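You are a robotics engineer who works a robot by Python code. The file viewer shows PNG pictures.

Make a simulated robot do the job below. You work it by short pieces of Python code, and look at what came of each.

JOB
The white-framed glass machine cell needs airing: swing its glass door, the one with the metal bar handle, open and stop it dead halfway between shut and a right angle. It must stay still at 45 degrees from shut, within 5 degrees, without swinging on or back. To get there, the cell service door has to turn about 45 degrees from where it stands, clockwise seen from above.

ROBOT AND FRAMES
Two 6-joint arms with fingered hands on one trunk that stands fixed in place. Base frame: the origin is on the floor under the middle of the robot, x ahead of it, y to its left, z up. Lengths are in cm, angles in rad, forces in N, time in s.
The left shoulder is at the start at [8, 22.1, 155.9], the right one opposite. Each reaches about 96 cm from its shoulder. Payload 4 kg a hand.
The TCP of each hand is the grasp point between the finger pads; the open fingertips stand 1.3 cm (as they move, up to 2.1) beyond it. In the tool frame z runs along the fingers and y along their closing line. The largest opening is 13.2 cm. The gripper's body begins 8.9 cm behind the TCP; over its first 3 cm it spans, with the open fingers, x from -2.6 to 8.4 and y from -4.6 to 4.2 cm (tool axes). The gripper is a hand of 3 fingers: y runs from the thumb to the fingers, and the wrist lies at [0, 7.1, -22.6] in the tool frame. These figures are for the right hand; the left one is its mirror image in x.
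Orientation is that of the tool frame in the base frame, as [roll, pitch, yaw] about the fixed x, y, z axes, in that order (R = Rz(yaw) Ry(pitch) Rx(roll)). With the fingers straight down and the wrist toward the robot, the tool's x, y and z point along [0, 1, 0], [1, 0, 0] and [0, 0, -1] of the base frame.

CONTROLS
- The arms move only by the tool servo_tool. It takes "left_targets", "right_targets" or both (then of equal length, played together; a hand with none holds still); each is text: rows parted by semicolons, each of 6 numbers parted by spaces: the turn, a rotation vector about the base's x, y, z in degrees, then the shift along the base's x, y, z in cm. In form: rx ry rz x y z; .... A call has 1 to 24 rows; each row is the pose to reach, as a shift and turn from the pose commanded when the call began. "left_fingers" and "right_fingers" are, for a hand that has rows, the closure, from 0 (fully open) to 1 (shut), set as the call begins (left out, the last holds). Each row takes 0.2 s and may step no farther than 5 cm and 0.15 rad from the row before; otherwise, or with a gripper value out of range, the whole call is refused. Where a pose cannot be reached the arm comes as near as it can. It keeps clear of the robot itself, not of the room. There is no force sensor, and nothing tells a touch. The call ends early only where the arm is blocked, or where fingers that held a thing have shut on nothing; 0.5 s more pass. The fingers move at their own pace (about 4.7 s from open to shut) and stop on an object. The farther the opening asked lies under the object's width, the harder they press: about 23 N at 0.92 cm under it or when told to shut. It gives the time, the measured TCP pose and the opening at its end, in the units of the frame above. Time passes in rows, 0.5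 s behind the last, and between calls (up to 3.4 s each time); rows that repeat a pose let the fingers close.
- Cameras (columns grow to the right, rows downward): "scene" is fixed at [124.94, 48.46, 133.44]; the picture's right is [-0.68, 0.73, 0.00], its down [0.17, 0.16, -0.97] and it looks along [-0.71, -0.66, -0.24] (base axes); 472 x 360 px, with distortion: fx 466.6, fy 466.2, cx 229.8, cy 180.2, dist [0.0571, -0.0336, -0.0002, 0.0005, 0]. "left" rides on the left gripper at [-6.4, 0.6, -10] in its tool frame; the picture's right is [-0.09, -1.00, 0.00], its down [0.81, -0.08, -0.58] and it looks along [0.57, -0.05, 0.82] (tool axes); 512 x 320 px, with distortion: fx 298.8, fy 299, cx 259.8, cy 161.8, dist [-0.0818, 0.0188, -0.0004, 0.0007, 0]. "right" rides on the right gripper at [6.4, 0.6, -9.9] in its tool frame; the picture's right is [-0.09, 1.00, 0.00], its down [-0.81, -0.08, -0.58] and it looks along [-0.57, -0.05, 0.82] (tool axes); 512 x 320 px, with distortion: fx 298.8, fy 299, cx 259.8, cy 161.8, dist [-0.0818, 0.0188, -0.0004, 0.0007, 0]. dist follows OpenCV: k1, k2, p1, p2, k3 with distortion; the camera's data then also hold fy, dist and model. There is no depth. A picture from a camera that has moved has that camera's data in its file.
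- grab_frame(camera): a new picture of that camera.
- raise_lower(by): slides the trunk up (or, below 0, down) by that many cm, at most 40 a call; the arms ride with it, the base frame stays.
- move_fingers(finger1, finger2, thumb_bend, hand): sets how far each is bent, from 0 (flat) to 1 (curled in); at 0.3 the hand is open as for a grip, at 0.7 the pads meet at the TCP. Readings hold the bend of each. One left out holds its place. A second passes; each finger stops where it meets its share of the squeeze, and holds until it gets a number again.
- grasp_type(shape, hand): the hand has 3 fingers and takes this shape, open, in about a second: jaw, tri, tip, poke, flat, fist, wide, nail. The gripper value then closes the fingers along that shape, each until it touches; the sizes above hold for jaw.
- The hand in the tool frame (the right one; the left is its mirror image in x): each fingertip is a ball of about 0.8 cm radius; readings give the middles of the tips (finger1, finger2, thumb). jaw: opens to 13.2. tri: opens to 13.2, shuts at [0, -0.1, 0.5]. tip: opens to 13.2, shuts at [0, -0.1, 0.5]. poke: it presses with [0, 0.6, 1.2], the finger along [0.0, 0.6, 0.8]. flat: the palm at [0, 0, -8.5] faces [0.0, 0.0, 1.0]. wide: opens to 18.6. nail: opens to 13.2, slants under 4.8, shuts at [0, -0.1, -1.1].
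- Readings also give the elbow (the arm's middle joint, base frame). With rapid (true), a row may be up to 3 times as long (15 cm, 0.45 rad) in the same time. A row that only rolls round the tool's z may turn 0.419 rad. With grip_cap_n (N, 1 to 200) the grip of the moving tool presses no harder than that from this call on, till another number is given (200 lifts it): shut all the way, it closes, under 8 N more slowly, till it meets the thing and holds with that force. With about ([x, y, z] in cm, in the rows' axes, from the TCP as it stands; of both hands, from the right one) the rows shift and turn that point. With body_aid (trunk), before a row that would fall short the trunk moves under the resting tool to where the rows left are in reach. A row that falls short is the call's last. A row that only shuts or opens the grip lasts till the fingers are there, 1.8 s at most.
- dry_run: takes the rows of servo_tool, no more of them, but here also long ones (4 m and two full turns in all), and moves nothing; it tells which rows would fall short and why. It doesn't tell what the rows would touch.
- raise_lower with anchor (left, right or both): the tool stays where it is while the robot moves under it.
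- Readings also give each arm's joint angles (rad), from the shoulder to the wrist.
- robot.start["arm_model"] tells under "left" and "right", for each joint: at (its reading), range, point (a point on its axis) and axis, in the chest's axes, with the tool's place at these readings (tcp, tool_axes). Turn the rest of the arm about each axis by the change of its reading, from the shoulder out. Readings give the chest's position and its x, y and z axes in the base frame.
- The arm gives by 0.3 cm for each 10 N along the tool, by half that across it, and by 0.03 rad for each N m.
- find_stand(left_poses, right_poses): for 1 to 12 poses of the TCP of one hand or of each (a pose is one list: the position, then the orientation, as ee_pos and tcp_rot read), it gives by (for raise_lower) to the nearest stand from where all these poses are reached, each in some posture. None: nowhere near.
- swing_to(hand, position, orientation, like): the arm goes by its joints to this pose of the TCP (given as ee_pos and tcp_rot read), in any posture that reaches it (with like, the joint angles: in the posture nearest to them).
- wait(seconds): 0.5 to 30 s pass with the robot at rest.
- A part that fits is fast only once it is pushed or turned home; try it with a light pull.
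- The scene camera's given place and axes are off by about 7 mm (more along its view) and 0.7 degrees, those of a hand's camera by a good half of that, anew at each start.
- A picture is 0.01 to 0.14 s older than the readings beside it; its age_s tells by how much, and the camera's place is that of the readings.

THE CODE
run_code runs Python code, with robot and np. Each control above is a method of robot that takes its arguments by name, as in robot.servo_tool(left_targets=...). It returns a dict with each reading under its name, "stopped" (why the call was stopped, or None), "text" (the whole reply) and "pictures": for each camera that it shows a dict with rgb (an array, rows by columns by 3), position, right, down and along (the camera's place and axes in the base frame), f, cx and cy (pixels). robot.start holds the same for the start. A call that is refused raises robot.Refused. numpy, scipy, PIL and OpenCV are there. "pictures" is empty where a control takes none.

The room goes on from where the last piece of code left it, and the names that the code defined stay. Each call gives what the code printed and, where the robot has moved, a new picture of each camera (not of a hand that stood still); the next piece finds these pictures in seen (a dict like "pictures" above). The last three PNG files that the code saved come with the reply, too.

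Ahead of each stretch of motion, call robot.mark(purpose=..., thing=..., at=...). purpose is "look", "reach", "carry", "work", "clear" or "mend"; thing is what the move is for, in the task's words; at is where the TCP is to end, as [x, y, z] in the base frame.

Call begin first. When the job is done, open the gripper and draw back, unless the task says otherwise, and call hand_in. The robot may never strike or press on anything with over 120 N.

Request:
begin()

```text
The code runs in /workdir/runs/start0.
t: 0.0
left_ee_pos: [60.0, 22.18, 94.17]
left_tcp_rot: [-3.14, -0.001, 1.571]
left_opening: 13.17
left_shape: jaw
left_bend: [0.3, 0.3, 0.3]
left_fingertips: [[-1.17, 7.41, 0.49], [1.19, 7.36, 0.52], [0.02, -7.61, 0.39]]
left_joint angles: [0.0, 0.679, 0.0, 0.646, 0.0, -2.019, 0.0]
left_elbow: [34.74, 21.94, 128.69]
right_ee_pos: [60.04, -22.07, 94.28]
right_tcp_rot: [-3.14, -0.001, 1.57]
right_opening: 13.19
right_shape: jaw
right_bend: [0.3, 0.3, 0.3]
right_fingertips: [[1.2, 7.43, 0.53], [-1.25, 7.37, 0.44], [0.04, -7.49, 0.41]]
right_joint angles: [0.0, 0.677, 0.0, 0.649, 0.0, -2.023, 0.0]
right_elbow: [34.7, -22.32, 129.07]
trunk travel left (down, up): [-81.1, 2.9]
chest position: [0.66, 0.12, 155.81]
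chest axes: [[1.0, 0.0, -0.0036], [0.0, 1.0, 0.0], [0.0036, 0.0, 1.0]]
at 0 s; pictures: scene, right, left
```

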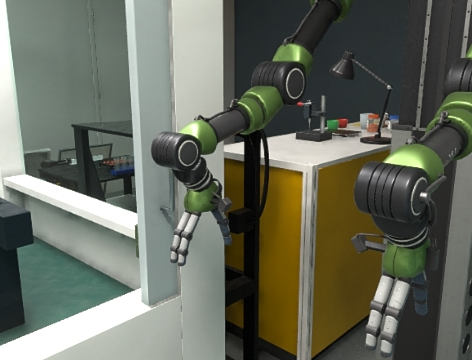

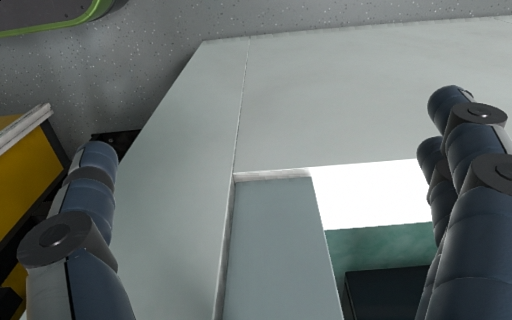

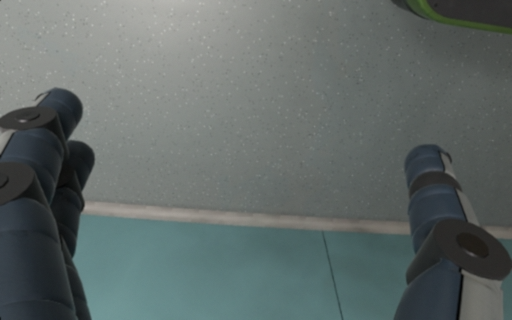

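```python
from PIL import Image
import cv2, os
print(os.getcwd())
s=robot.start
print({k:v for k,v in s.items() if k not in('pictures','text')})
for k,p in s['pictures'].items():
    print(k,{a:b for a,b in p.items() if a!='rgb'})
P0=s['pictures']
def up(rgb,name,k=3,box=None):
    im=Image.fromarray(np.asarray(rgb).astype(np.uint8))
    if box: im=im.crop(box)
    im.resize((im.width*k,im.height*k),Image.BICUBIC).save(name)
up(P0['scene']['rgb'],'scene.png',3)
up(P0['scene']['rgb'],'scene_c.png',6,(110,120,250,320))
up(P0['right']['rgb'],'right.png',2)
```

```text
/workdir/runs/start0
{'stopped': None, 't': 0.0, 'left_ee_pos': [60.0, 22.18, 94.17], 'left_tcp_rot': [-3.14, -0.001, 1.571], 'left_opening': 13.17, 'left_shape': 'jaw', 'left_bend': [0.3, 0.3, 0.3], 'left_fingertips': [[-1.17, 7.41, 0.49], [1.19, 7.36, 0.52], [0.02, -7.61, 0.39]], 'left_joint angles': [0.0, 0.679, 0.0, 0.646, 0.0, -2.019, 0.0], 'left_elbow': [34.74, 21.94, 128.69], 'right_ee_pos': [60.04, -22.07, 94.28], 'right_tcp_rot': [-3.14, -0.001, 1.57], 'right_opening': 13.19, 'right_shape': 'jaw', 'right_bend': [0.3, 0.3, 0.3], 'right_fingertips': [[1.2, 7.43, 0.53], [-1.25, 7.37, 0.44], [0.04, -7.49, 0.41]], 'right_joint angles': [0.0, 0.677, 0.0, 0.649, 0.0, -2.023, 0.0], 'right_elbow': [34.7, -22.32, 129.07], 'trunk travel left (down, up)': [-81.1, 2.9], 'chest position': [0.66, 0.12, 155.81], 'chest axes': [[1.0, 0.0, -0.0036], [0.0, 1.0, 0.0], [0.0036, 0.0, 1.0]], 'arm_model': {'left': {'at': [0.0, 0.67823, 0.0, 0.64525, 0.0, -2.01917, 0.00017], 'range': [[-1.8675, 1.8675], [-1.15192, 2.16421], [0.0, 0.0], [0.03491, 2.56563], [-2.86234, 2.86234], [-2.00713, 2.00713], [-3.00197, 3.00197]], 'point': [[7.4, 22.08, 10.4], [7.44, 22.08, 0.04], [14.53, 22.08, -8.69], [34.02, 22.08, -26.68], [43.72, 22.08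, -33.0], [66.29, 22.08, -38.61], [61.83, 22.08, -44.0]], 'axis': [[-0.0036, 0.0, 1.0], [0.0, -1.0, 0.0], [0.0, 0.0, 0.0], [0.0, -1.0, 0.0], [-0.9705, 0.0, 0.2412], [0.0, -1.0, 0.0001], [0.6381, 0.0001, 0.7699]], 'slides': [False, False, False, False, False, False, False], 'tcp': [59.36, 22.08, -61.22], 'tool_axes': [[-0.0002, 1.0, 0.0], [1.0, 0.0002, 0.006], [0.006, 0.0, -1.0]]}, 'right': {'at': [0.0, 0.67701, 0.0, 0.64961, 0.0, -2.02231, 0.0], 'range': [[-1.8675, 1.8675], [-1.15192, 2.16421], [0.0, 0.0], [0.03491, 2.56563], [-2.86234, 2.86234], [-2.00713, 2.00713], [-3.00197, 3.00197]], 'point': [[7.4, -22.08, 10.4], [7.44, -22.08, 0.04], [14.52, -22.08, -8.7], [33.99, -22.08, -26.71], [43.71, -22.08, -33.01], [66.3, -22.08, -38.55], [61.83, -22.08, -43.94]], 'axis': [[0.0036, 0.0, -1.0], [0.0, -1.0, 0.0], [0.0, 0.0, 0.0], [0.0, -1.0, 0.0], [0.9712, 0.0, -0.2383], [0.0, -1.0, 0.0], [-0.6382, 0.0, -0.7699]], 'slides': [False, False, False, False, False, False, False], 'tcp': [59.36, -22.08, -61.15], 'tool_axes': [[0.0, 1.0, -0.0001], [1.0, 0.0, 0.0059], [0.0059, -0.0001, -1.0]]}}}
scene {'position': array([124.94,  48.46, 133.44]), 'right': array([-0.6824,  0.731 ,  0.    ]), 'down': array([ 0.1741,  0.1625, -0.9712]), 'along': array([-0.71  , -0.6627, -0.2382]), 'f': 466.6, 'cx': 229.8, 'cy': 180.2, 'fy': 466.2, 'dist': array([ 0.0571, -0.0336, -0.0002,  0.0005,  0.    ]), 'model': 'radial', 'age_s': 0.048}
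right {'position': array([ 60.76, -15.68, 104.16]), 'right': array([ 0.9956, -0.0935, -0.002 ]), 'down': array([-0.0753, -0.8148,  0.5749]), 'along': array([-0.0554, -0.5722, -0.8183]), 'f': 298.8, 'cx': 259.8, 'cy': 161.8, 'fy': 299.0, 'dist': array([-0.0818,  0.0188, -0.0004,  0.0007,  0.    ]), 'model': 'radial', 'age_s': 0.039}
left {'position': array([ 60.8 ,  15.51, 104.31]), 'right': array([-0.9958, -0.0922,  0.0012]), 'down': array([-0.0747,  0.8149,  0.5747]), 'along': array([-0.0539,  0.5722, -0.8183]), 'f': 298.8, 'cx': 259.8, 'cy': 161.8, 'fy': 299.0, 'dist': array([-0.0818,  0.0188, -0.0004,  0.0007,  0.    ]), 'model': 'radial', 'age_s': 0.021}
at 0 s; pictures: scene.png, scene_c.png, right.png
```

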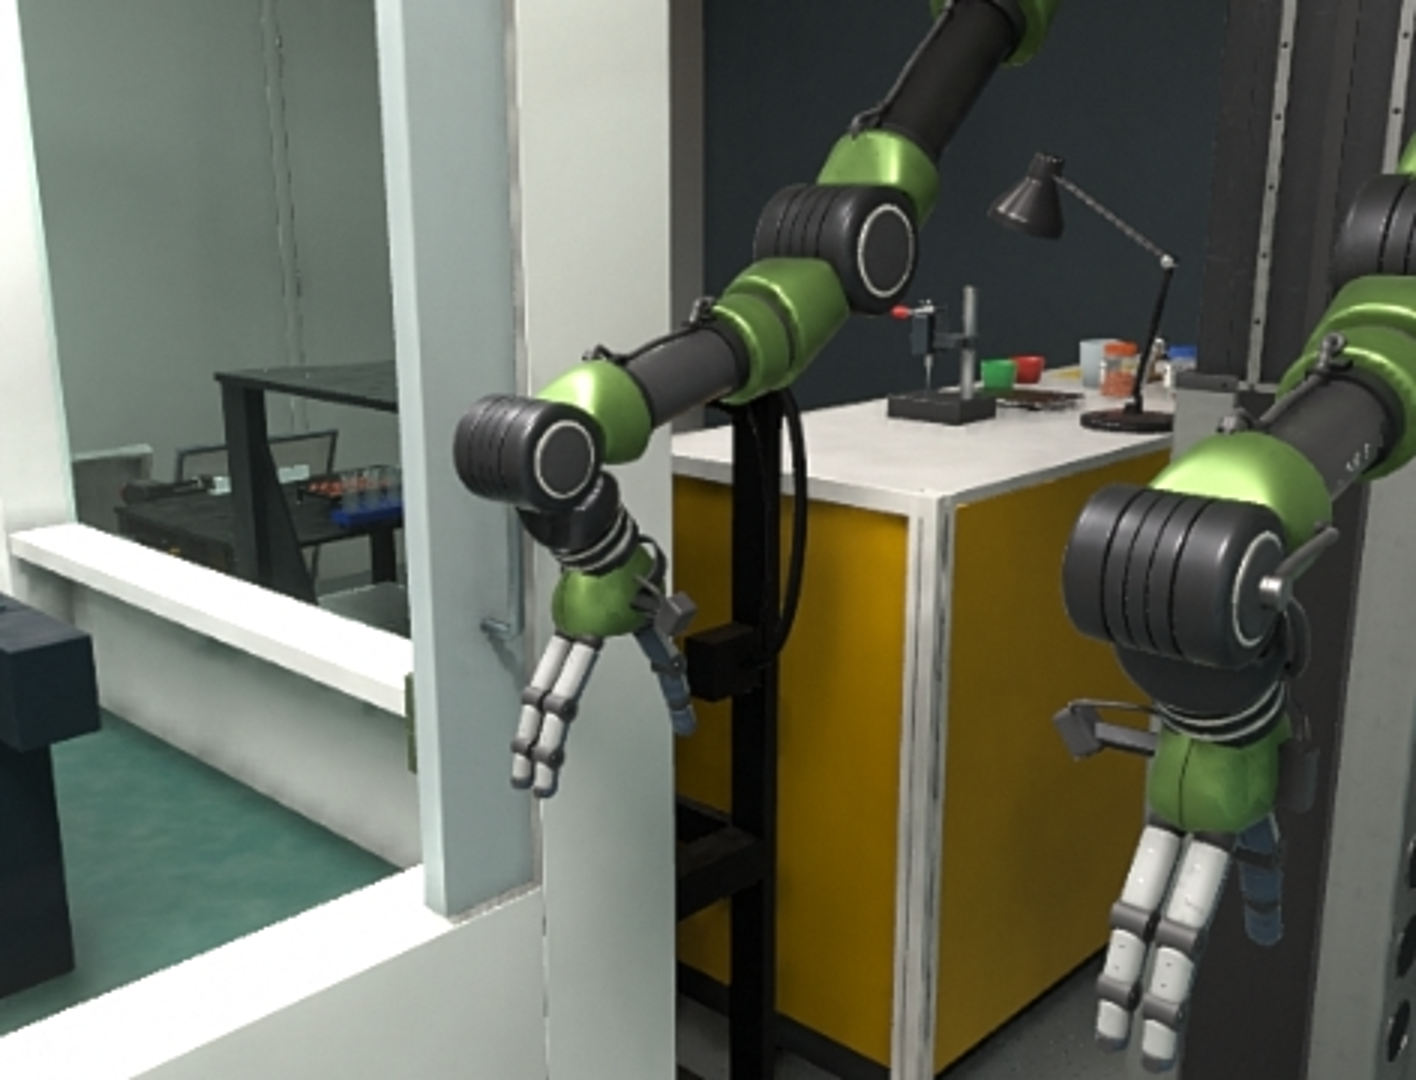

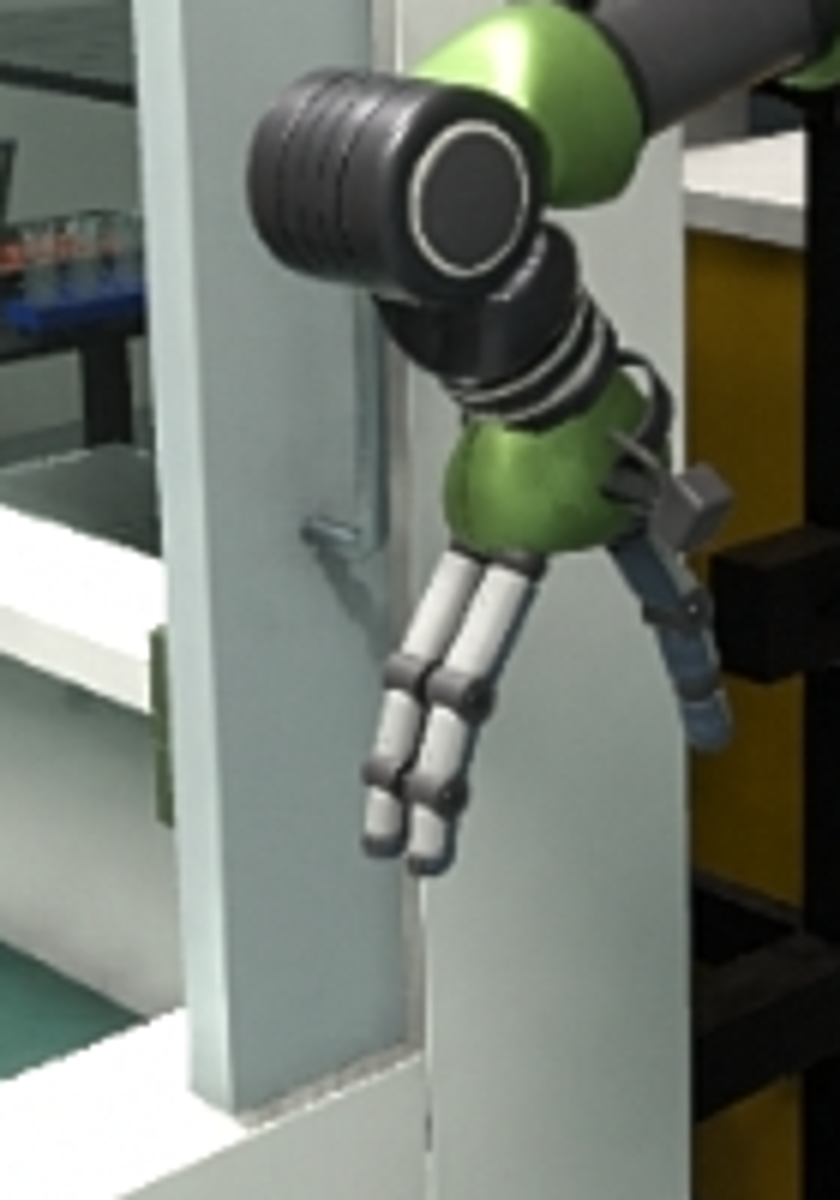

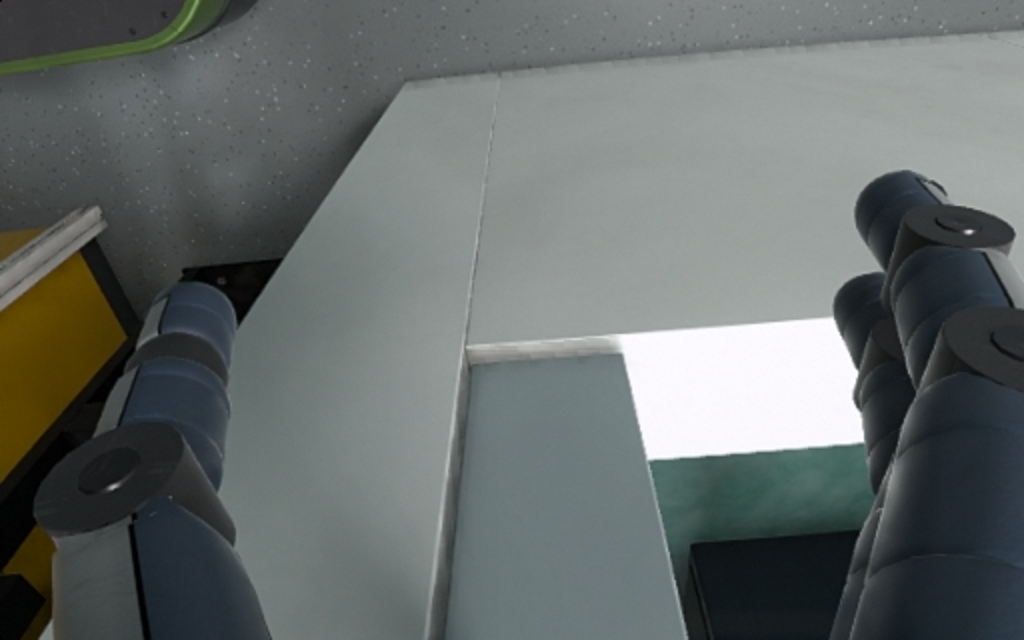

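```python
def KD(p): return np.array([[p['f'],0,p['cx']],[0,p['fy'],p['cy']],[0,0,1.]]), np.array(p['dist'],float)
def ray(p,u,v):
    K,D=KD(p)
    x,y=cv2.undistortPoints(np.array([[[u,v]]],float),K,D)[0,0]
    d=x*np.array(p['right'])+y*np.array(p['down'])+np.array(p['along'])
    return np.array(p['position'],float), d/np.linalg.norm(d)
def proj(p,X):
    K,D=KD(p)
    X=np.atleast_2d(np.array(X,float))-np.array(p['position'])
    C=np.stack([X@np.array(p['right']),X@np.array(p['down']),X@np.array(p['along'])],1)
    return cv2.projectPoints(C,np.zeros(3),np.zeros(3),K,D)[0][:,0]
def tri(*rs):
    A=np.zeros((3,3));b=np.zeros(3)
    for o,d in rs:
        M=np.eye(3)-np.outer(d,d);A+=M;b+=M@o
    X=np.linalg.solve(A,b)
    return X,[float(np.linalg.norm(np.cross(X-o,d))) for o,d in rs]
def hit(r,ax,val):
    o,d=r;return o+d*(val-o[ax])/d[ax]
np.set_printoptions(precision=2,suppress=True)
S=P0['scene'];R=P0['right']
s3=lambda u,v: ray(S,(u+.5)/3-.5,(v+.5)/3-.5)
s6=lambda u,v: ray(S,110+(u+.5)/6-.5,120+(v+.5)/6-.5)
r2=lambda u,v: ray(R,(u+.5)/2-.5,(v+.5)/2-.5)
print('frame corner',tri(s6(424,1048),r2(467,346)))
print('stile bottom',tri(s6(236,1115),r2(622,352)))
for q in [(405,82),(499,73),(1000,31)]: print('floor',hit(r2(*q),2,0))
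X,_=tri(s6(424,1048),r2(467,346))
for q in [(467,346),(620,335),(832,318),(650,461),(862,443)]: print('sill',hit(r2(*q),2,X[2]))
for q in [(541,886),(130,1078),(423,866),(0,1036),(426,905),(447,917)]: print('sill s',hit(s3(*q),2,X[2]))
for y in (X[1],X[1]-1,X[1]-2): print('handle foot',hit(s6(312,530),1,y))
for y in (X[1]+2,X[1]+3,X[1]+4,X[1]+5): print('handle bar',hit(s6(372,545),1,y),hit(s6(368,300),1,y))
for y in (X[1]-2,X[1]-4,X[1]-6): print('green',hit(s6(160,628),1,y),hit(s6(163,825),1,y))
```

```text
frame corner (array([ 55.64, -34.15,  78.2 ]), [0.8099330382616743, 0.8099330382616732])
stile bottom (array([ 64.09, -35.49,  78.11]), [0.6827042617897464, 0.6827042617897342])
floor [ 39.08 -37.28   0.  ]
floor [ 54.97 -37.42   0.  ]
floor [138.42 -36.79  -0.  ]
sill [ 55.98 -35.02  78.2 ]
sill [ 64.29 -35.04  78.2 ]
sill [ 75.73 -34.98  78.2 ]
sill [ 66.26 -45.22  78.2 ]
sill [ 79.81 -45.05  78.2 ]
sill s [ 56.   -32.76  78.2 ]
sill s [ 90.79 -32.7   78.2 ]
sill s [ 60.44 -42.82  78.2 ]
sill s [ 94.48 -43.67  78.2 ]
sill s [ 64.34 -37.13  78.2 ]
sill s [ 64.39 -34.34  78.2 ]
handle foot [ 59.71 -34.15 101.27]
handle foot [ 58.92 -35.15 100.88]
handle foot [ 58.13 -36.15 100.49]
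handle bar [ 58.39 -32.15 100.79] [ 58.22 -32.15 110.48]
handle bar [ 59.22 -31.15 101.19] [ 59.05 -31.15 110.76]
handle bar [ 60.04 -30.15 101.6 ] [ 59.87 -30.15 111.05]
handle bar [ 60.87 -29.15 102.  ] [ 60.7  -29.15 111.33]
green [ 65.55 -36.15  98.28] [ 65.84 -36.15  90.36]
green [ 64.14 -38.15  97.45] [ 64.45 -38.15  89.34]
green [ 62.74 -40.15  96.62] [ 63.05 -40.15  88.32]
at 0 s; pictures: none, as the robot has not moved
```

```python
def avg(cam,n=8):
    ps=[robot.grab_frame(camera=cam)['pictures'][cam] for _ in range(n)]
    p=dict(ps[-1]);p['rgb']=np.mean([q['rgb'].astype(float) for q in ps],0);return p
g=robot.grab_frame(camera='right');print(g.keys(), g.get('t'))
Ra=avg('right',4);Sa=avg('scene',4)
def enh(rgb,name,k,box,lo=None,hi=None):
    a=np.asarray(rgb,float)[box[1]:box[3],box[0]:box[2]]
    lo=np.percentile(a,1) if lo is None else lo;hi=np.percentile(a,99.5) if hi is None else hi
    a=np.clip((a-lo)/(hi-lo),0,1)*255
    up(a,name,k)
enh(Ra['rgb'],'a.png',8,(400,0,512,80))
enh(Sa['rgb'],'b.png',5,(0,170,230,360))
from scipy.spatial.transform import Rotation as Rot
def tipsW(s,h):
    Rm=Rot.from_euler('xyz',s[h+'_tcp_rot']).as_matrix()
    return np.array(s[h+'_ee_pos'])+np.array(s[h+'_fingertips'])@Rm.T
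im=cv2.resize(Sa['rgb'].astype(np.uint8),None,fx=4,fy=4,interpolation=cv2.INTER_CUBIC)
for h in('left','right'):
    Rm=Rot.from_euler('xyz',s[h+'_tcp_rot']).as_matrix()
    pts=np.vstack([tipsW(s,h),np.array(s[h+'_ee_pos'])+Rm@[0,7.1,-22.6],s[h+'_elbow'],P0[h]['position']])
    for u,v in proj(S,pts):
        cv2.circle(im,(int((u+.5)*4),int((v+.5)*4)),3,(255,0,0),-1)
Image.fromarray(im[200:,500:]).save('c.png')
```

```text
dict_keys(['stopped', 'text', 'taken', 'pictures']) None
at 0 s; pictures: a.png, b.png, c.png
```

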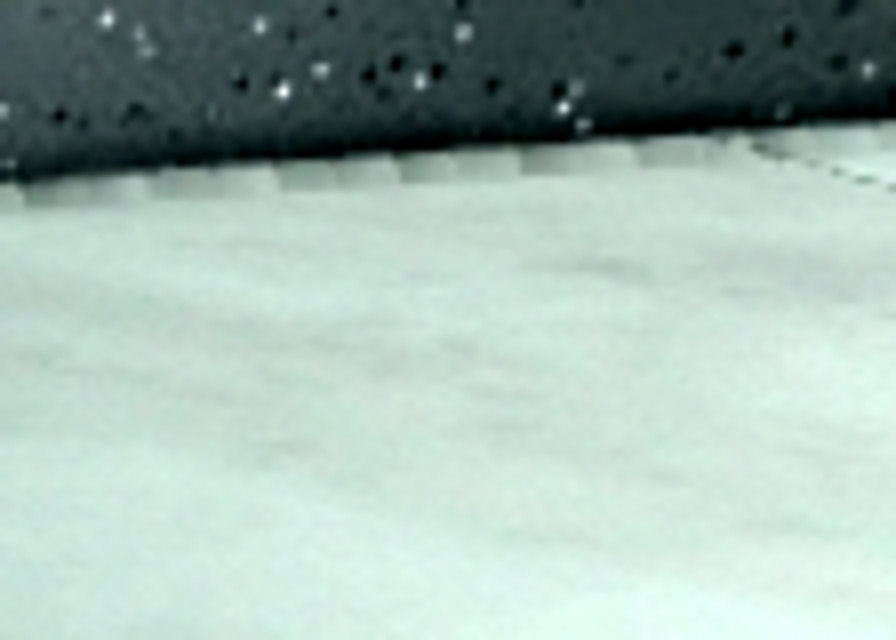

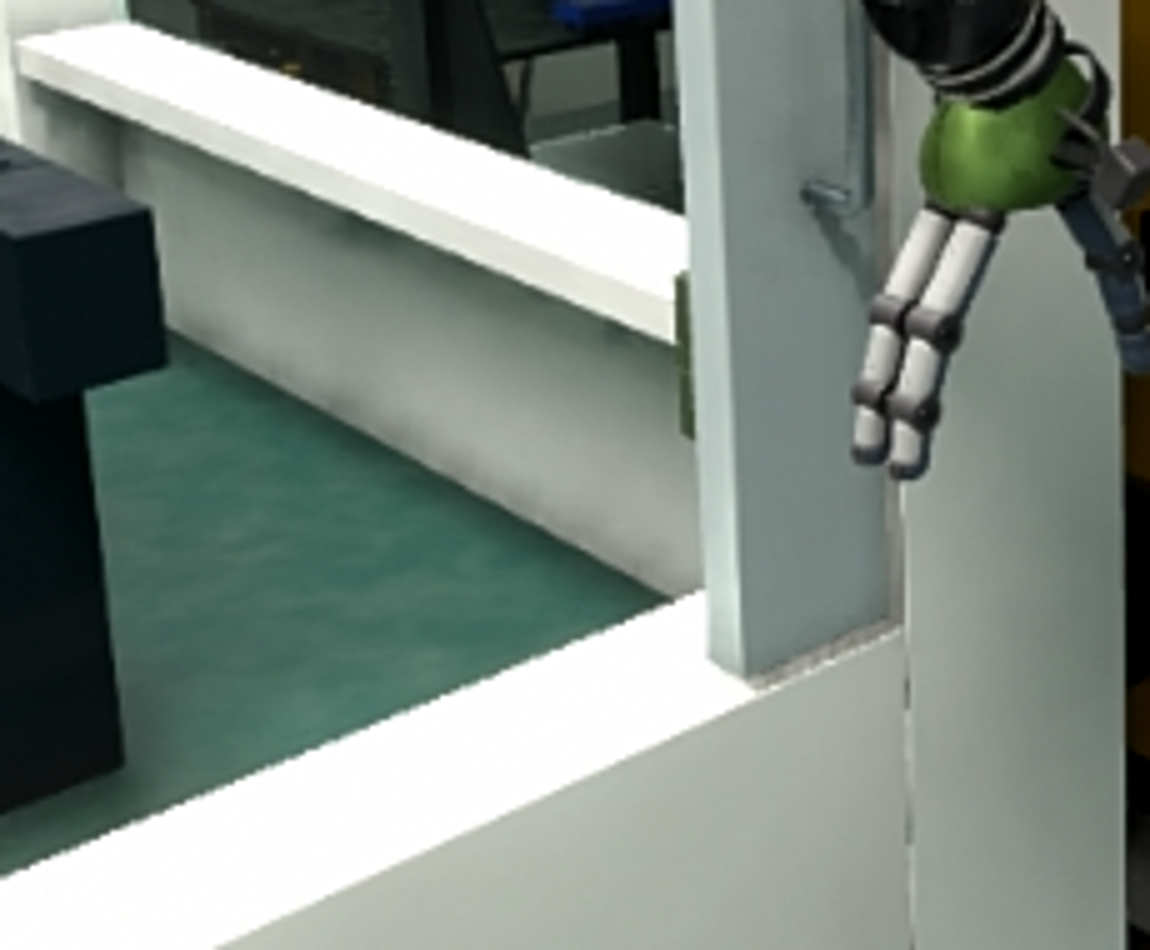

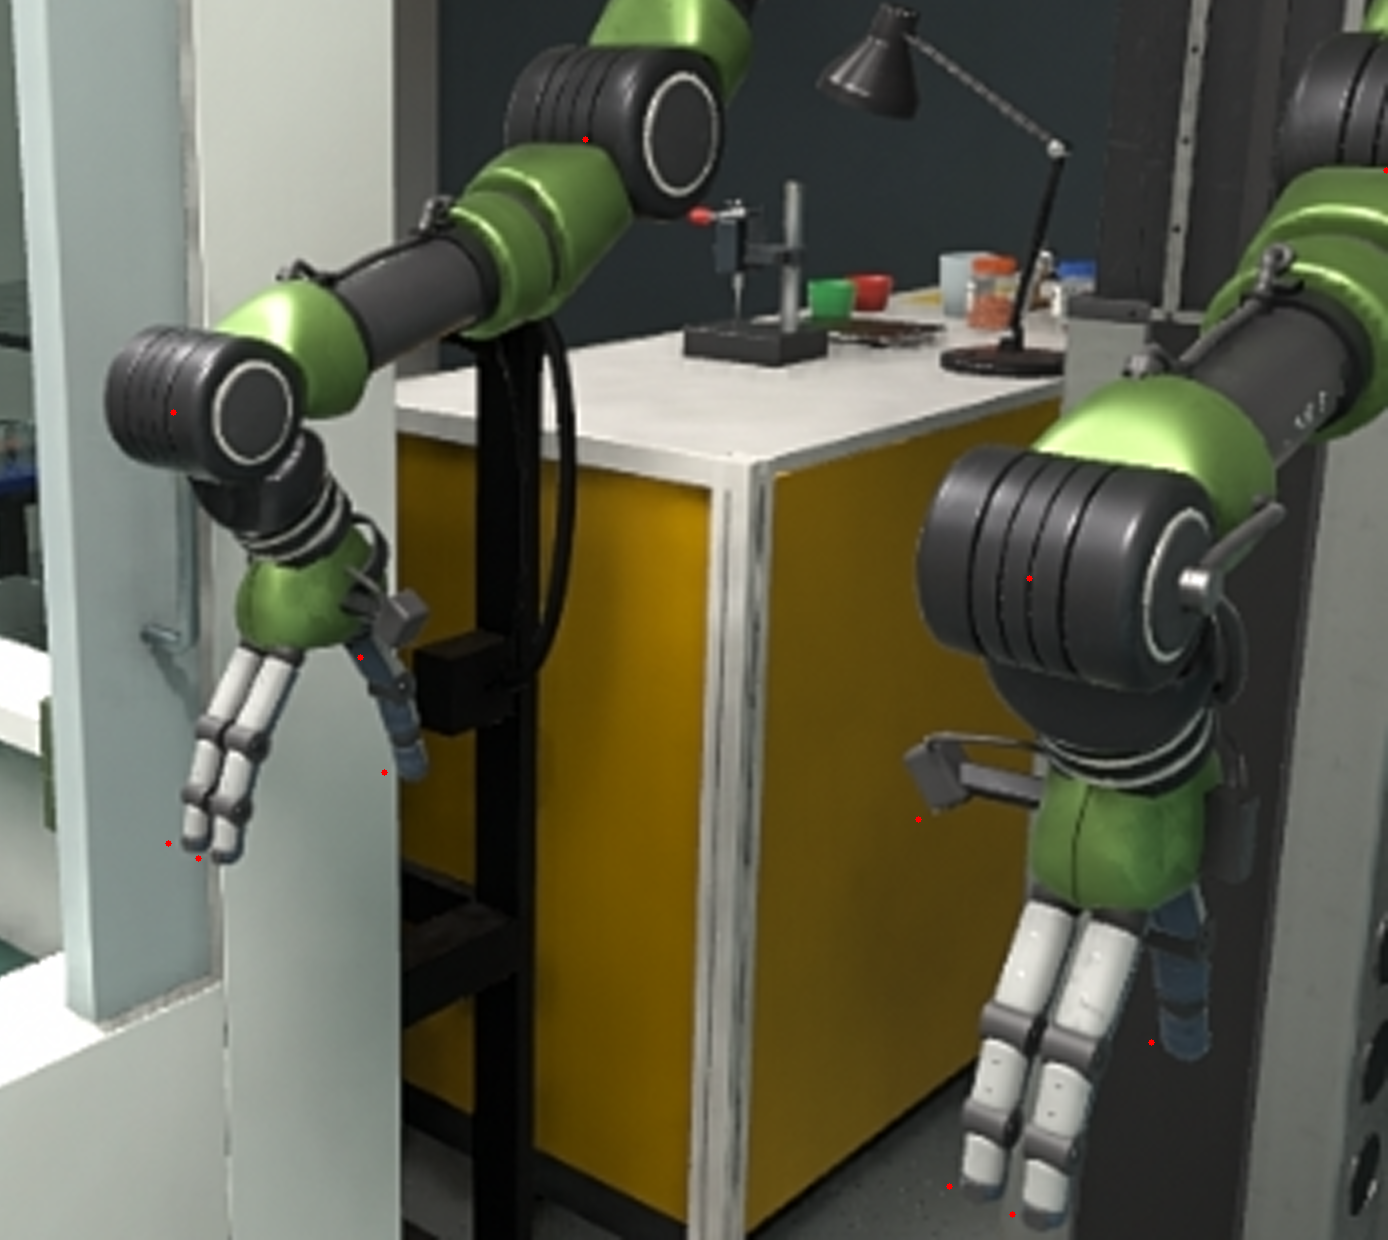

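```python
from scipy.optimize import least_squares
def adj(p,x):
    q=dict(p);Rm=Rot.from_rotvec(x[:3]).as_matrix()
    for k in('right','down','along'): q[k]=Rm@np.array(p[k])
    q['position']=np.array(p['position'])+x[3:6];return q
cal3=np.vstack([tipsW(s,'right'),tipsW(s,'left')])
cal2=(np.array([(227,849),(196,838),(412,765),(982,1178),(1044,1206),(1186,1038)])+[500,200])/4-.5
def fitS():
    f=lambda x: np.r_[((proj(adj(S,x),cal3)-cal2)/0.6).ravel(),x[:3]/0.01,x[3:]/0.7]
    r=least_squares(f,np.zeros(6));return r.x,r.fun
xs,fun=fitS();print(np.degrees(xs[:3]),xs[3:],fun)
Sc=adj(S,xs)
s3=lambda u,v: ray(Sc,(u+.5)/3-.5,(v+.5)/3-.5)
s6=lambda u,v: ray(Sc,110+(u+.5)/6-.5,120+(v+.5)/6-.5)
print('frame corner',tri(s6(424,1048),r2(467,346)))
print('stile bottom',tri(s6(236,1115),r2(622,352)))
X,_=tri(s6(424,1048),r2(467,346))
print('seam',hit(ray(R,400+745/8-.5,140/8-.5),2,0))
for q in [(541,886),(130,1078),(423,866),(0,1036),(426,905),(447,917)]: print('sill s',hit(s3(*q),2,X[2]))
for y in (X[1],X[1]-1,X[1]-2): print('handle foot',hit(s6(312,530),1,y))
for y in (X[1]+2,X[1]+3,X[1]+4,X[1]+5): print('handle bar',hit(s6(372,545),1,y),hit(s6(368,300),1,y))
AM=s['arm_model']
def fk(h,q,chest=None,axes=None,allp=False):
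    m=AM[h];chest=np.array(s['chest position'] if chest is None else chest);A=np.array(s['chest axes'] if axes is None else axes).T
    Rm=np.eye(3);t=np.zeros(3);pts=[]
    for i in range(7):
        p=np.array(m['point'][i]);a=np.array(m['axis'][i]);pts.append(chest+A@(Rm@p+t))
        if np.linalg.norm(a)<.5: continue
        Ri=Rot.from_rotvec(a/np.linalg.norm(a)*(q[i]-m['at'][i])).as_matrix()
        t=Rm@(p-Ri@p)+t;Rm=Rm@Ri
    P=chest+A@(Rm@np.array(m['tcp'])+t);O=A@Rm@np.array(m['tool_axes']).T
    return (P,O,np.array(pts)) if allp else (P,O)
print(fk('left',s['left_joint angles']))
def ik(h,P,O,q0,dz=0):
    idx=[0,1,3,4,5,6];rg=np.array(AM[h]['range'])[idx]
    ch=np.array(s['chest position'])+[0,0,dz]
    def f(x):
        q=np.zeros(7);q[idx]=x;p,o=fk(h,q,ch)
        return np.r_[p-P,30*Rot.from_matrix(o@O.T).as_rotvec()]
    r=least_squares(f,np.clip(np.array(q0)[idx],rg[:,0]+1e-4,rg[:,1]-1e-4),bounds=(rg[:,0],rg[:,1]))
    q=np.zeros(7);q[idx]=r.x;return q,np.linalg.norm(r.fun)
```

```text
[-0.11 -0.09  0.67] [ 0.28 -0.13 -0.37] [-0.19  0.7   0.36 -0.97 -0.15  0.22 -0.03  0.43  0.38  0.18 -0.48 -0.57
 -0.19 -0.16  1.18  0.4  -0.19 -0.53]
frame corner (array([ 55.65, -35.92,  76.77]), [0.15282387006118384, 0.15282387006119774])
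stile bottom (array([ 64.52, -37.11,  76.82]), [0.17257862856636086, 0.172578628566352])
seam [136.12 -37.2    0.  ]
sill s [ 55.96 -35.45  76.77]
sill s [ 91.42 -35.06  76.77]
sill s [ 60.58 -45.71  76.77]
sill s [ 95.3  -46.26  76.77]
sill s [ 64.5  -39.85  76.77]
sill s [ 64.52 -36.99  76.77]
handle foot [ 60.38 -35.92 100.64]
handle foot [ 59.61 -36.92 100.25]
handle foot [ 58.84 -37.92  99.87]
handle bar [ 59.03 -33.92 100.14] [ 58.82 -33.92 109.92]
handle bar [ 59.83 -32.92 100.54] [ 59.63 -32.92 110.2 ]
handle bar [ 60.64 -31.92 100.94] [ 60.44 -31.92 110.49]
handle bar [ 61.44 -30.92 101.34] [ 61.24 -30.92 110.77]
(array([59.88, 22.2 , 94.43]), array([[-0.,  1.,  0.],
       [ 1.,  0., -0.],
       [-0.,  0., -1.]]))
at 0 s; pictures: none, as the robot has not moved
```

```python
def Oa(az,tilt=0):
    a,t=np.radians([az,tilt])
    z=np.array([np.cos(a)*np.cos(t),np.sin(a)*np.cos(t),-np.sin(t)]);y=np.array([np.sin(a),-np.cos(a),0])
    return np.stack([np.cross(y,z),y,z],1)
Hh=np.array([135.5,-37.5,107]);B0=np.array([59.4,-33.3,107])
def barat(th): return Hh+Rot.from_euler('z',-th,degrees=True).apply(B0-Hh)
for dz in(-30,-35,-40):
  for tilt,az1 in((0,-80),(8,-80),(0,-75)):
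    q=np.array([.8,.5,0,1.4,0.3,-.7,1.3]);print('dz',dz,'tilt',tilt,az1)
    best=None
    for q7 in(1.3,-1.3):
        q[6]=q7;c=ik('left',B0,Oa(-65,tilt),q,dz)
        if c[0][5]<0 and (best is None or c[1]<best[1]):best=c
    q=best[0]
    for th in(0,15,30,45):
        q,e=ik('left',barat(th),Oa(-65+(az1+65)*th/45,tilt),q,dz);print('  ',th,q,round(e,2))
O0=Rot.from_euler('xyz',s['right_tcp_rot']).as_matrix()
for P in([38,-22,80],[38,-22,85],[36,-22,88],[35,-22,82]):
    q,e=ik('right',np.array(P),O0,s['right_joint angles']);print(P,q,e,fk('right',q,allp=True)[2][[3,5]])
print([hit(ray(R,u,v),2,z) for u,v in[(0,37),(80,25),(105,0)] for z in (15,30)])
```

```text
dz -30 tilt 0 -80
   0 [-0.82  0.46  0.    1.61 -0.7  -0.62 -0.97] 0.0
   15 [-0.4   0.27  0.    1.9   0.22 -0.61 -1.75] 0.0
   30 [ 0.04  0.44  0.    1.65  1.   -0.8  -2.39] 0.0
   45 [ 0.27  0.97  0.    0.71  1.48 -0.96 -3.  ] 0.7
dz -30 tilt 8 -80
   0 [-0.82  0.5   0.    1.64 -0.57 -0.78 -1.19] 0.0
   15 [-0.4   0.32  0.    1.94  0.16 -0.8  -1.79] 0.0
   30 [ 0.03  0.47  0.    1.69  0.84 -0.92 -2.33] 0.0
   45 [ 0.27  1.01  0.    0.71  1.34 -0.99 -2.99] 0.0
dz -30 tilt 0 -75
   0 [-0.82  0.46  0.    1.61 -0.7  -0.62 -0.97] 0.0
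   15 [-0.41  0.27  0.    1.91  0.14 -0.61 -1.69] 0.0
   30 [ 0.02  0.41  0.    1.69  0.91 -0.76 -2.32] 0.0
   45 [ 0.26  0.9   0.    0.82  1.44 -0.88 -2.94] 0.0
dz -35 tilt 0 -80
   0 [-0.82  0.52  0.    1.67 -0.61 -0.72 -1.09] 0.0
   15 [-0.4   0.34  0.    1.96  0.18 -0.75 -1.71] 0.0
   30 [ 0.04  0.5   0.    1.71  0.91 -0.88 -2.26] 0.0
   45 [ 0.27  1.01  0.    0.75  1.44 -0.98 -2.91] 0.0
dz -35 tilt 8 -80
   0 [-0.82  0.57  0.    1.69 -0.52 -0.88 -1.27] 0.0
   15 [-0.4   0.4   0.    1.99  0.14 -0.93 -1.76] 0.0
   30 [ 0.03  0.54  0.    1.74  0.78 -1.01 -2.23] 0.0
   45 [ 0.27  1.03  0.    0.81  1.27 -1.02 -2.85] 0.0
dz -35 tilt 0 -75
   0 [-0.82  0.52  0.    1.67 -0.61 -0.72 -1.09] 0.0
   15 [-0.41  0.34  0.    1.98  0.12 -0.75 -1.66] 0.0
   30 [ 0.02  0.47  0.    1.76  0.82 -0.84 -2.19] 0.0
   45 [ 0.26  0.92  0.    0.93  1.34 -0.9  -2.78] 0.0
dz -40 tilt 0 -80
   0 [-0.82  0.59  0.    1.72 -0.54 -0.81 -1.18] 0.0
   15 [-0.4   0.43  0.    2.01  0.16 -0.87 -1.67] 0.0
   30 [ 0.04  0.57  0.    1.75  0.84 -0.95 -2.14] 0.0
   45 [ 0.27  1.05  0.    0.83  1.37 -1.   -2.78] 0.0
dz -40 tilt 8 -80
   0 [-0.82  0.65  0.    1.73 -0.48 -0.97 -1.33] 0.0
   15 [-0.4   0.49  0.    2.02  0.13 -1.06 -1.74] 0.0
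   30 [ 0.03  0.62  0.    1.77  0.73 -1.09 -2.14] 0.0
   45 [ 0.27  1.08  0.    0.86  1.21 -1.05 -2.73] 0.0
dz -40 tilt 0 -75
   0 [-0.82  0.59  0.    1.72 -0.54 -0.81 -1.18] 0.0
   15 [-0.41  0.42  0.    2.02  0.11 -0.88 -1.64] 0.0
   30 [ 0.02  0.55  0.    1.8   0.75 -0.93 -2.08] 0.0
   45 [ 0.26  0.97  0.    0.99  1.26 -0.93 -2.65] 0.0
[38, -22, 80] [ 0.    0.08  0.    1.12  0.   -1.89 -0.  ] 9.625323560983652e-12 [[ 14.74 -21.97 118.72]
 [ 45.11 -22.03 102.55]]
[38, -22, 85] [ 0.    0.01  0.    1.32  0.   -2.01 -0.  ] 1.3452536214234705 [[ 12.28 -21.97 118.37]
 [ 44.63 -22.03 106.65]]
[36, -22, 88] [ 0.   -0.1   0.    1.49  0.   -2.01 -0.  ] 3.7431579633266323 [[  8.2  -21.96 118.13]
 [ 41.18 -22.03 108.32]]
[35, -22, 82] [ 0.   -0.04  0.    1.31  0.   -1.97 -0.  ] 1.6787707166357594e-14 [[ 10.53 -21.97 118.21]
 [ 42.11 -22.03 104.55]]
[array([-18.18, -25.72,  15.  ]), array([ -4.9 , -24.03,  30.  ]), array([  7.96, -25.76,  15.  ]), array([ 16.85, -24.06,  30.  ]), array([ 17.64, -20.43,  15.  ]), array([ 24.89, -19.63,  30.  ])]
at 0 s; pictures: none, as the robot has not moved
```

```python
def rows(poses,P0_,O0_):
    return '; '.join(' '.join('%.3f'%v for v in np.r_[Rot.from_matrix(O@O0_.T).as_rotvec(degrees=True),P-P0_]) for P,O in poses)
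def steps(poses,P,O):
    out=[]
    for p,o in poses:
        out.append((np.linalg.norm(p-P),Rot.from_matrix(o@O.T).magnitude()));P,O=p,o
    return np.array(out)
def ease(n,a=0.25):
    t=(np.arange(n)+.5)/n;v=np.minimum(1,np.minimum(t,1-t)/a);return np.cumsum(v)/v.sum()
def line(Pa,Oa_,Pb,Ob,n,a=.25):
    rv=Rot.from_matrix(Ob@Oa_.T).as_rotvec()
    return [(Pa+(Pb-Pa)*u,Rot.from_rotvec(rv*u).as_matrix()@Oa_) for u in ease(n,a)]
def pose(r,h): return np.array(r[h+'_ee_pos']),Rot.from_euler('xyz',r[h+'_tcp_rot']).as_matrix()
PL,OL=pose(s,'left');PR,OR=pose(s,'right')
P1=np.array([56,-2,103.]);O1=Oa(-60,35)
LP=line(PL,OL,P1,O1,24,.22);RP=line(PR,OR,np.array([39,-22.1,82.]),OR,16);RP+= [RP[-1]]*8
print(steps(LP,PL,OL).max(0))
q=s['left_joint angles']
for p,o in LP:
    q,e=ik('left',p,o,q);print(q,round(e,2),fk('left',q,allp=True)[2][5])
for dz in(-10,-20,-30,-40):
    q,e=ik('left',P1,O1,q,dz);print(dz,q,round(e,2),fk('left',q,np.array(s['chest position'])+[0,0,dz],allp=True)[2][3])
print(robot.dry_run(left_targets=rows(LP,PL,OL),right_targets=rows(RP,PR,OR))['text'])
```

```text
[1.39 0.14]
[-0.    0.69  0.    0.62 -0.01 -2.   -0.01] 0.0 [ 66.94  21.91 116.81]
[-0.02  0.67  0.    0.66 -0.03 -2.01 -0.03] 0.19 [ 66.6   21.19 116.93]
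[-0.04  0.63  0.    0.73 -0.06 -2.01 -0.07] 0.53 [ 65.98  20.02 117.08]
[-0.07  0.58  0.    0.84 -0.11 -2.01 -0.13] 0.81 [ 64.8   18.47 117.39]
[-0.1   0.5   0.    0.98 -0.17 -2.01 -0.21] 0.78 [ 62.89  16.63 118.  ]
[-0.14  0.42  0.    1.14 -0.24 -2.01 -0.3 ] 0.2 [ 60.54  14.65 119.  ]
[-0.18  0.36  0.    1.25 -0.3  -1.97 -0.39] 0.0 [ 58.34  12.9  119.58]
[-0.22  0.3   0.    1.34 -0.36 -1.92 -0.47] 0.0 [ 56.13  11.42 119.88]
[-0.26  0.25  0.    1.42 -0.41 -1.86 -0.55] 0.0 [ 53.92  10.19 120.04]
[-0.29  0.2   0.    1.49 -0.45 -1.78 -0.62] 0.0 [ 51.77   9.23 120.07]
[-0.32  0.15  0.    1.55 -0.49 -1.69 -0.69] 0.0 [ 49.71   8.5  119.99]
[-0.34  0.11  0.    1.6  -0.51 -1.6  -0.76] 0.0 [ 47.77   8.02 119.8 ]
[-0.36  0.06  0.    1.64 -0.54 -1.5  -0.82] 0.0 [ 45.99   7.75 119.52]
[-0.38  0.02  0.    1.68 -0.55 -1.39 -0.89] 0.0 [ 44.4    7.69 119.17]
[-0.39 -0.01  0.    1.71 -0.56 -1.27 -0.96] 0.0 [ 43.04   7.79 118.75]
[-0.4  -0.04  0.    1.72 -0.56 -1.15 -1.04] 0.0 [ 41.92   8.04 118.3 ]
[-0.4  -0.07  0.    1.74 -0.55 -1.02 -1.12] 0.0 [ 41.07   8.41 117.82]
[-0.39 -0.08  0.    1.74 -0.52 -0.9  -1.22] 0.0 [ 40.49   8.86 117.33]
[-0.38 -0.1   0.    1.74 -0.47 -0.77 -1.34] 0.0 [ 40.2    9.35 116.87]
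[-0.37 -0.1   0.    1.73 -0.4  -0.67 -1.47] 0.0 [ 40.17   9.77 116.5 ]
[-0.36 -0.1   0.    1.73 -0.32 -0.59 -1.6 ] 0.0 [ 40.3   10.09 116.23]
[-0.35 -0.1   0.    1.72 -0.25 -0.55 -1.7 ] 0.0 [ 40.46  10.31 116.06]
[-0.35 -0.1   0.    1.71 -0.2  -0.52 -1.77] 0.0 [ 40.59  10.43 115.97]
[-0.35 -0.09  0.    1.71 -0.18 -0.51 -1.8 ] 0.0 [ 40.63  10.47 115.94]
-10 [-0.35 -0.07  0.    1.98 -0.12 -0.8  -1.87] 0.0 [  9.11  21.84 108.15]
-20 [-0.35  0.03  0.    2.18 -0.1  -1.1  -1.91] 0.0 [12.75 20.52 98.46]
-30 [-0.35  0.22  0.    2.31 -0.09 -1.42 -1.94] 0.0 [19.3  18.16 90.06]
-40 [-0.35  0.48  0.    2.36 -0.09 -1.73 -1.96] 0.0 [27.68 15.14 84.41]
left hand would fall short: row 2, 3, 4, 5, 6, 7, 8, 9 (row 2: joint 5 at its end (1 is at the shoulder); short by 0.3 cm and 0.017 rad; another posture of the arm reaches the last pose; with body_aid the robot looks for a place from which the rows are in reach)
right hand would fall short: row 2, 3, 4, 5, 6, 7, 8, 9, 10, 11, 12, 13, 14 (row 2: joint 5 at its end (1 is at the shoulder); short by 0.5 cm and 0.0 rad; another posture of the arm reaches the last pose; with body_aid the robot looks for a place from which the rows are in reach)
left fingertips at the last pose, as now bent (base frame): [[49.3, -5.5, 101.9], [50.0, -6.7, 103.9], [62.5, 1.4, 102.9]]
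right fingertips at the last pose, as now bent (base frame): [[46.2, -20.9, 81.6], [46.2, -23.3, 81.6], [31.3, -22.1, 81.7]]
at 0 s; pictures: scene
```

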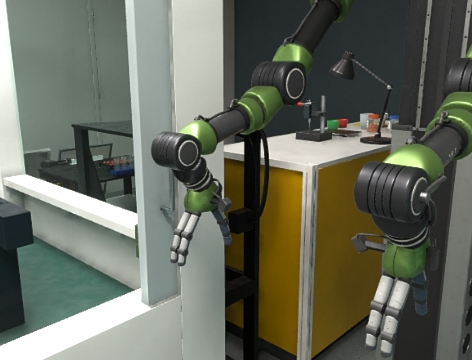

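```python
def jpath(h,qa,qb,n,Pa,Oa_,a=.25,chest=None):
    qa=np.array(qa);p0,o0=fk(h,qa,chest);out=[]
    for u in ease(n,a):
        p,o=fk(h,qa+(qb-qa)*u,chest);out.append((p+(Pa-p0)*(1-u),o@o0.T@Oa_))
    return out
P1=np.array([56,-9,104.]);O1=Oa(-60,30)
q1,e=ik('left',P1,O1,[-.4,0,0,1.7,-.2,-.5,-1.8]);print(q1,e)
LP=jpath('left',s['left_joint angles'],q1,24,PL,OL,.15)
qr=np.array([0,-0.02,0,1.25,0,-1.8,0]);RP=jpath('right',s['right_joint angles'],qr,14,PR,OR);RP+=[RP[-1]]*10
print(steps(LP,PL,OL).max(0),steps(RP,PR,OR).max(0))
for (p,o),(p2,o2) in zip(LP,RP): print(p,p+o@[0,7.1,-22.6],'|',p2,p2+o2@[0,7.1,-22.6])
q=q1
for dz in(-10,-20,-30,-40):
    q,e=ik('left',P1,O1,q,dz);print(dz,q,round(e,2),fk('left',q,np.array(s['chest position'])+[0,0,dz],allp=True)[2][3])
print(robot.dry_run(left_targets=rows(LP,PL,OL),right_targets=rows(RP,PR,OR))['text'])
```

```text
[-0.51 -0.04  0.    1.63 -0.48 -0.47 -1.4 ] 2.9454107102660076e-14
[2.23 0.14] [2.62 0.01]
[60.17 21.99 94.02] [ 67.03  21.95 116.69] | [ 59.81 -22.07  93.98] [ 66.9  -22.1  116.58]
[60.67 21.42 93.59] [ 66.69  21.35 116.5 ] | [ 59.09 -22.06  93.1 ] [ 66.07 -22.09 115.73]
[61.47 20.44 92.96] [ 66.09  20.35 116.19] | [ 57.85 -22.06  91.67] [ 64.63 -22.08 114.37]
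[62.53 19.02 92.25] [ 65.2   18.99 115.79] | [ 56.02 -22.05  89.79] [ 62.53 -22.07 112.57]
[63.51 17.51 91.73] [ 64.21  17.64 115.41] | [ 54.09 -22.04  88.05] [ 60.33 -22.06 110.91]
[64.37 15.93 91.42] [ 63.15  16.34 115.07] | [ 52.07 -22.03  86.45] [ 58.04 -22.05 109.38]
[65.09 14.31 91.29] [ 62.03  15.09 114.77] | [ 49.98 -22.02  85.  ] [ 55.67 -22.04 108.  ]
[65.66 12.65 91.34] [ 60.85  13.9  114.51] | [ 47.81 -22.    83.7 ] [ 53.22 -22.03 106.77]
[66.06 10.95 91.56] [ 59.61  12.76 114.28] | [ 45.59 -21.99  82.56] [ 50.72 -22.02 105.69]
[66.28  9.23 91.92] [ 58.32  11.7  114.1 ] | [ 43.31 -21.98  81.59] [ 48.17 -22.01 104.77]
[66.33  7.5  92.42] [ 56.98  10.69 113.95] | [ 41.   -21.97  80.77] [ 45.57 -22.   104.01]
[66.2   5.77 93.04] [ 55.6    9.76 113.85] | [ 39.32 -21.97  80.29] [ 43.7  -21.99 103.57]
[65.89  4.07 93.77] [ 54.17   8.89 113.79] | [ 38.32 -21.96  80.04] [ 42.57 -21.99 103.35]
[65.4   2.39 94.59] [ 52.71   8.09 113.77] | [ 37.98 -21.96  79.97] [ 42.2  -21.99 103.28]
[64.75  0.75 95.5 ] [ 51.22   7.37 113.79] | [ 37.98 -21.96  79.97] [ 42.2  -21.99 103.28]
[63.94 -0.83 96.49] [ 49.7    6.71 113.85] | [ 37.98 -21.96  79.97] [ 42.2  -21.99 103.28]
[62.98 -2.35 97.54] [ 48.17   6.14 113.96] | [ 37.98 -21.96  79.97] [ 42.2  -21.99 103.28]
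[61.88 -3.8  98.65] [ 46.61   5.63 114.12] | [ 37.98 -21.96  79.97] [ 42.2  -21.99 103.28]
[60.66 -5.17 99.83] [ 45.04   5.2  114.31] | [ 37.98 -21.96  79.97] [ 42.2  -21.99 103.28]
[ 59.32  -6.46 101.06] [ 43.47   4.85 114.56] | [ 37.98 -21.96  79.97] [ 42.2  -21.99 103.28]
[ 57.92  -7.63 102.31] [ 41.93   4.57 114.84] | [ 37.98 -21.96  79.97] [ 42.2  -21.99 103.28]
[ 56.87  -8.41 103.24] [ 40.84   4.42 115.06] | [ 37.98 -21.96  79.97] [ 42.2  -21.99 103.28]
[ 56.22  -8.85 103.81] [ 40.18   4.34 115.21] | [ 37.98 -21.96  79.97] [ 42.2  -21.99 103.28]
[ 56.  -9. 104.] [ 39.96   4.32 115.26] | [ 37.98 -21.96  79.97] [ 42.2  -21.99 103.28]
-10 [-0.51 -0.02  0.    1.91 -0.32 -0.74 -1.6 ] 0.0 [ 10.67  20.77 108.25]
-20 [-0.51  0.07  0.    2.11 -0.25 -1.03 -1.71] 0.0 [13.76 19.05 98.7 ]
-30 [-0.51  0.25  0.    2.24 -0.22 -1.33 -1.78] 0.0 [19.34 15.94 90.4 ]
-40 [-0.51  0.49  0.    2.29 -0.21 -1.61 -1.85] 0.0 [26.52 11.95 84.58]
every row is in reach
left fingertips at the last pose, as now bent (base frame): [[49.4, -12.7, 102.8], [50.0, -13.7, 104.9], [62.5, -5.6, 104.0]]
right fingertips at the last pose, as now bent (base frame): [[45.2, -20.8, 80.5], [45.2, -23.2, 80.5], [30.4, -22.0, 78.7]]
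at 0 s; pictures: scene
```

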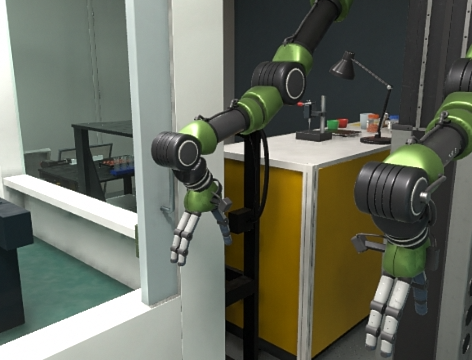

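```python
robot.mark(purpose='reach',thing='metal bar handle of the glass door',at=[56,-9,104])
r=robot.servo_tool(left_targets=rows(LP,PL,OL),right_targets=rows(RP,PR,OR))
print(r['text'])
L1=avg('left',3);S1=avg('scene',3);R1=avg('right',2)
up(L1['rgb'][::-1,::-1],'a.png',3)
enh(S1['rgb'],'b.png',8,(120,110,230,250))
```

```text
t: 6.2
left_ee_pos: [55.94, -9.07, 104.17]
left_tcp_rot: [-3.14, -1.051, -1.043]
left_opening: 13.17
left_shape: jaw
left_bend: [0.3, 0.3, 0.3]
left_fingertips: [[-1.17, 7.41, 0.49], [1.19, 7.36, 0.52], [0.02, -7.61, 0.39]]
left_joint angles: [-0.513, -0.045, 0.0, 1.644, -0.499, -0.478, -1.382]
left_elbow: [9.93, 21.15, 118.15]
right_ee_pos: [37.67, -22.02, 80.0]
right_tcp_rot: [3.017, -0.003, 1.571]
right_opening: 13.19
right_shape: jaw
right_bend: [0.3, 0.3, 0.3]
right_fingertips: [[1.2, 7.43, 0.53], [-1.25, 7.37, 0.44], [0.04, -7.49, 0.41]]
right_joint angles: [-0.003, -0.03, 0.0, 1.265, 0.003, -1.806, 0.002]
right_elbow: [10.79, -21.9, 118.18]
left joints allow a turn about the tool's z of: [0.524, -5.585]
right joints allow a turn about the tool's z of: [2.793, -2.793]
trunk travel left (down, up): [-81.1, 2.9]
chest position: [0.17, -0.01, 155.84]
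chest axes: [[1.0, 0.0, -0.0016], [0.0, 1.0, 0.0003], [0.0016, -0.0003, 1.0]]
at 6 s; pictures: scene, right, left, a.png, b.png
```

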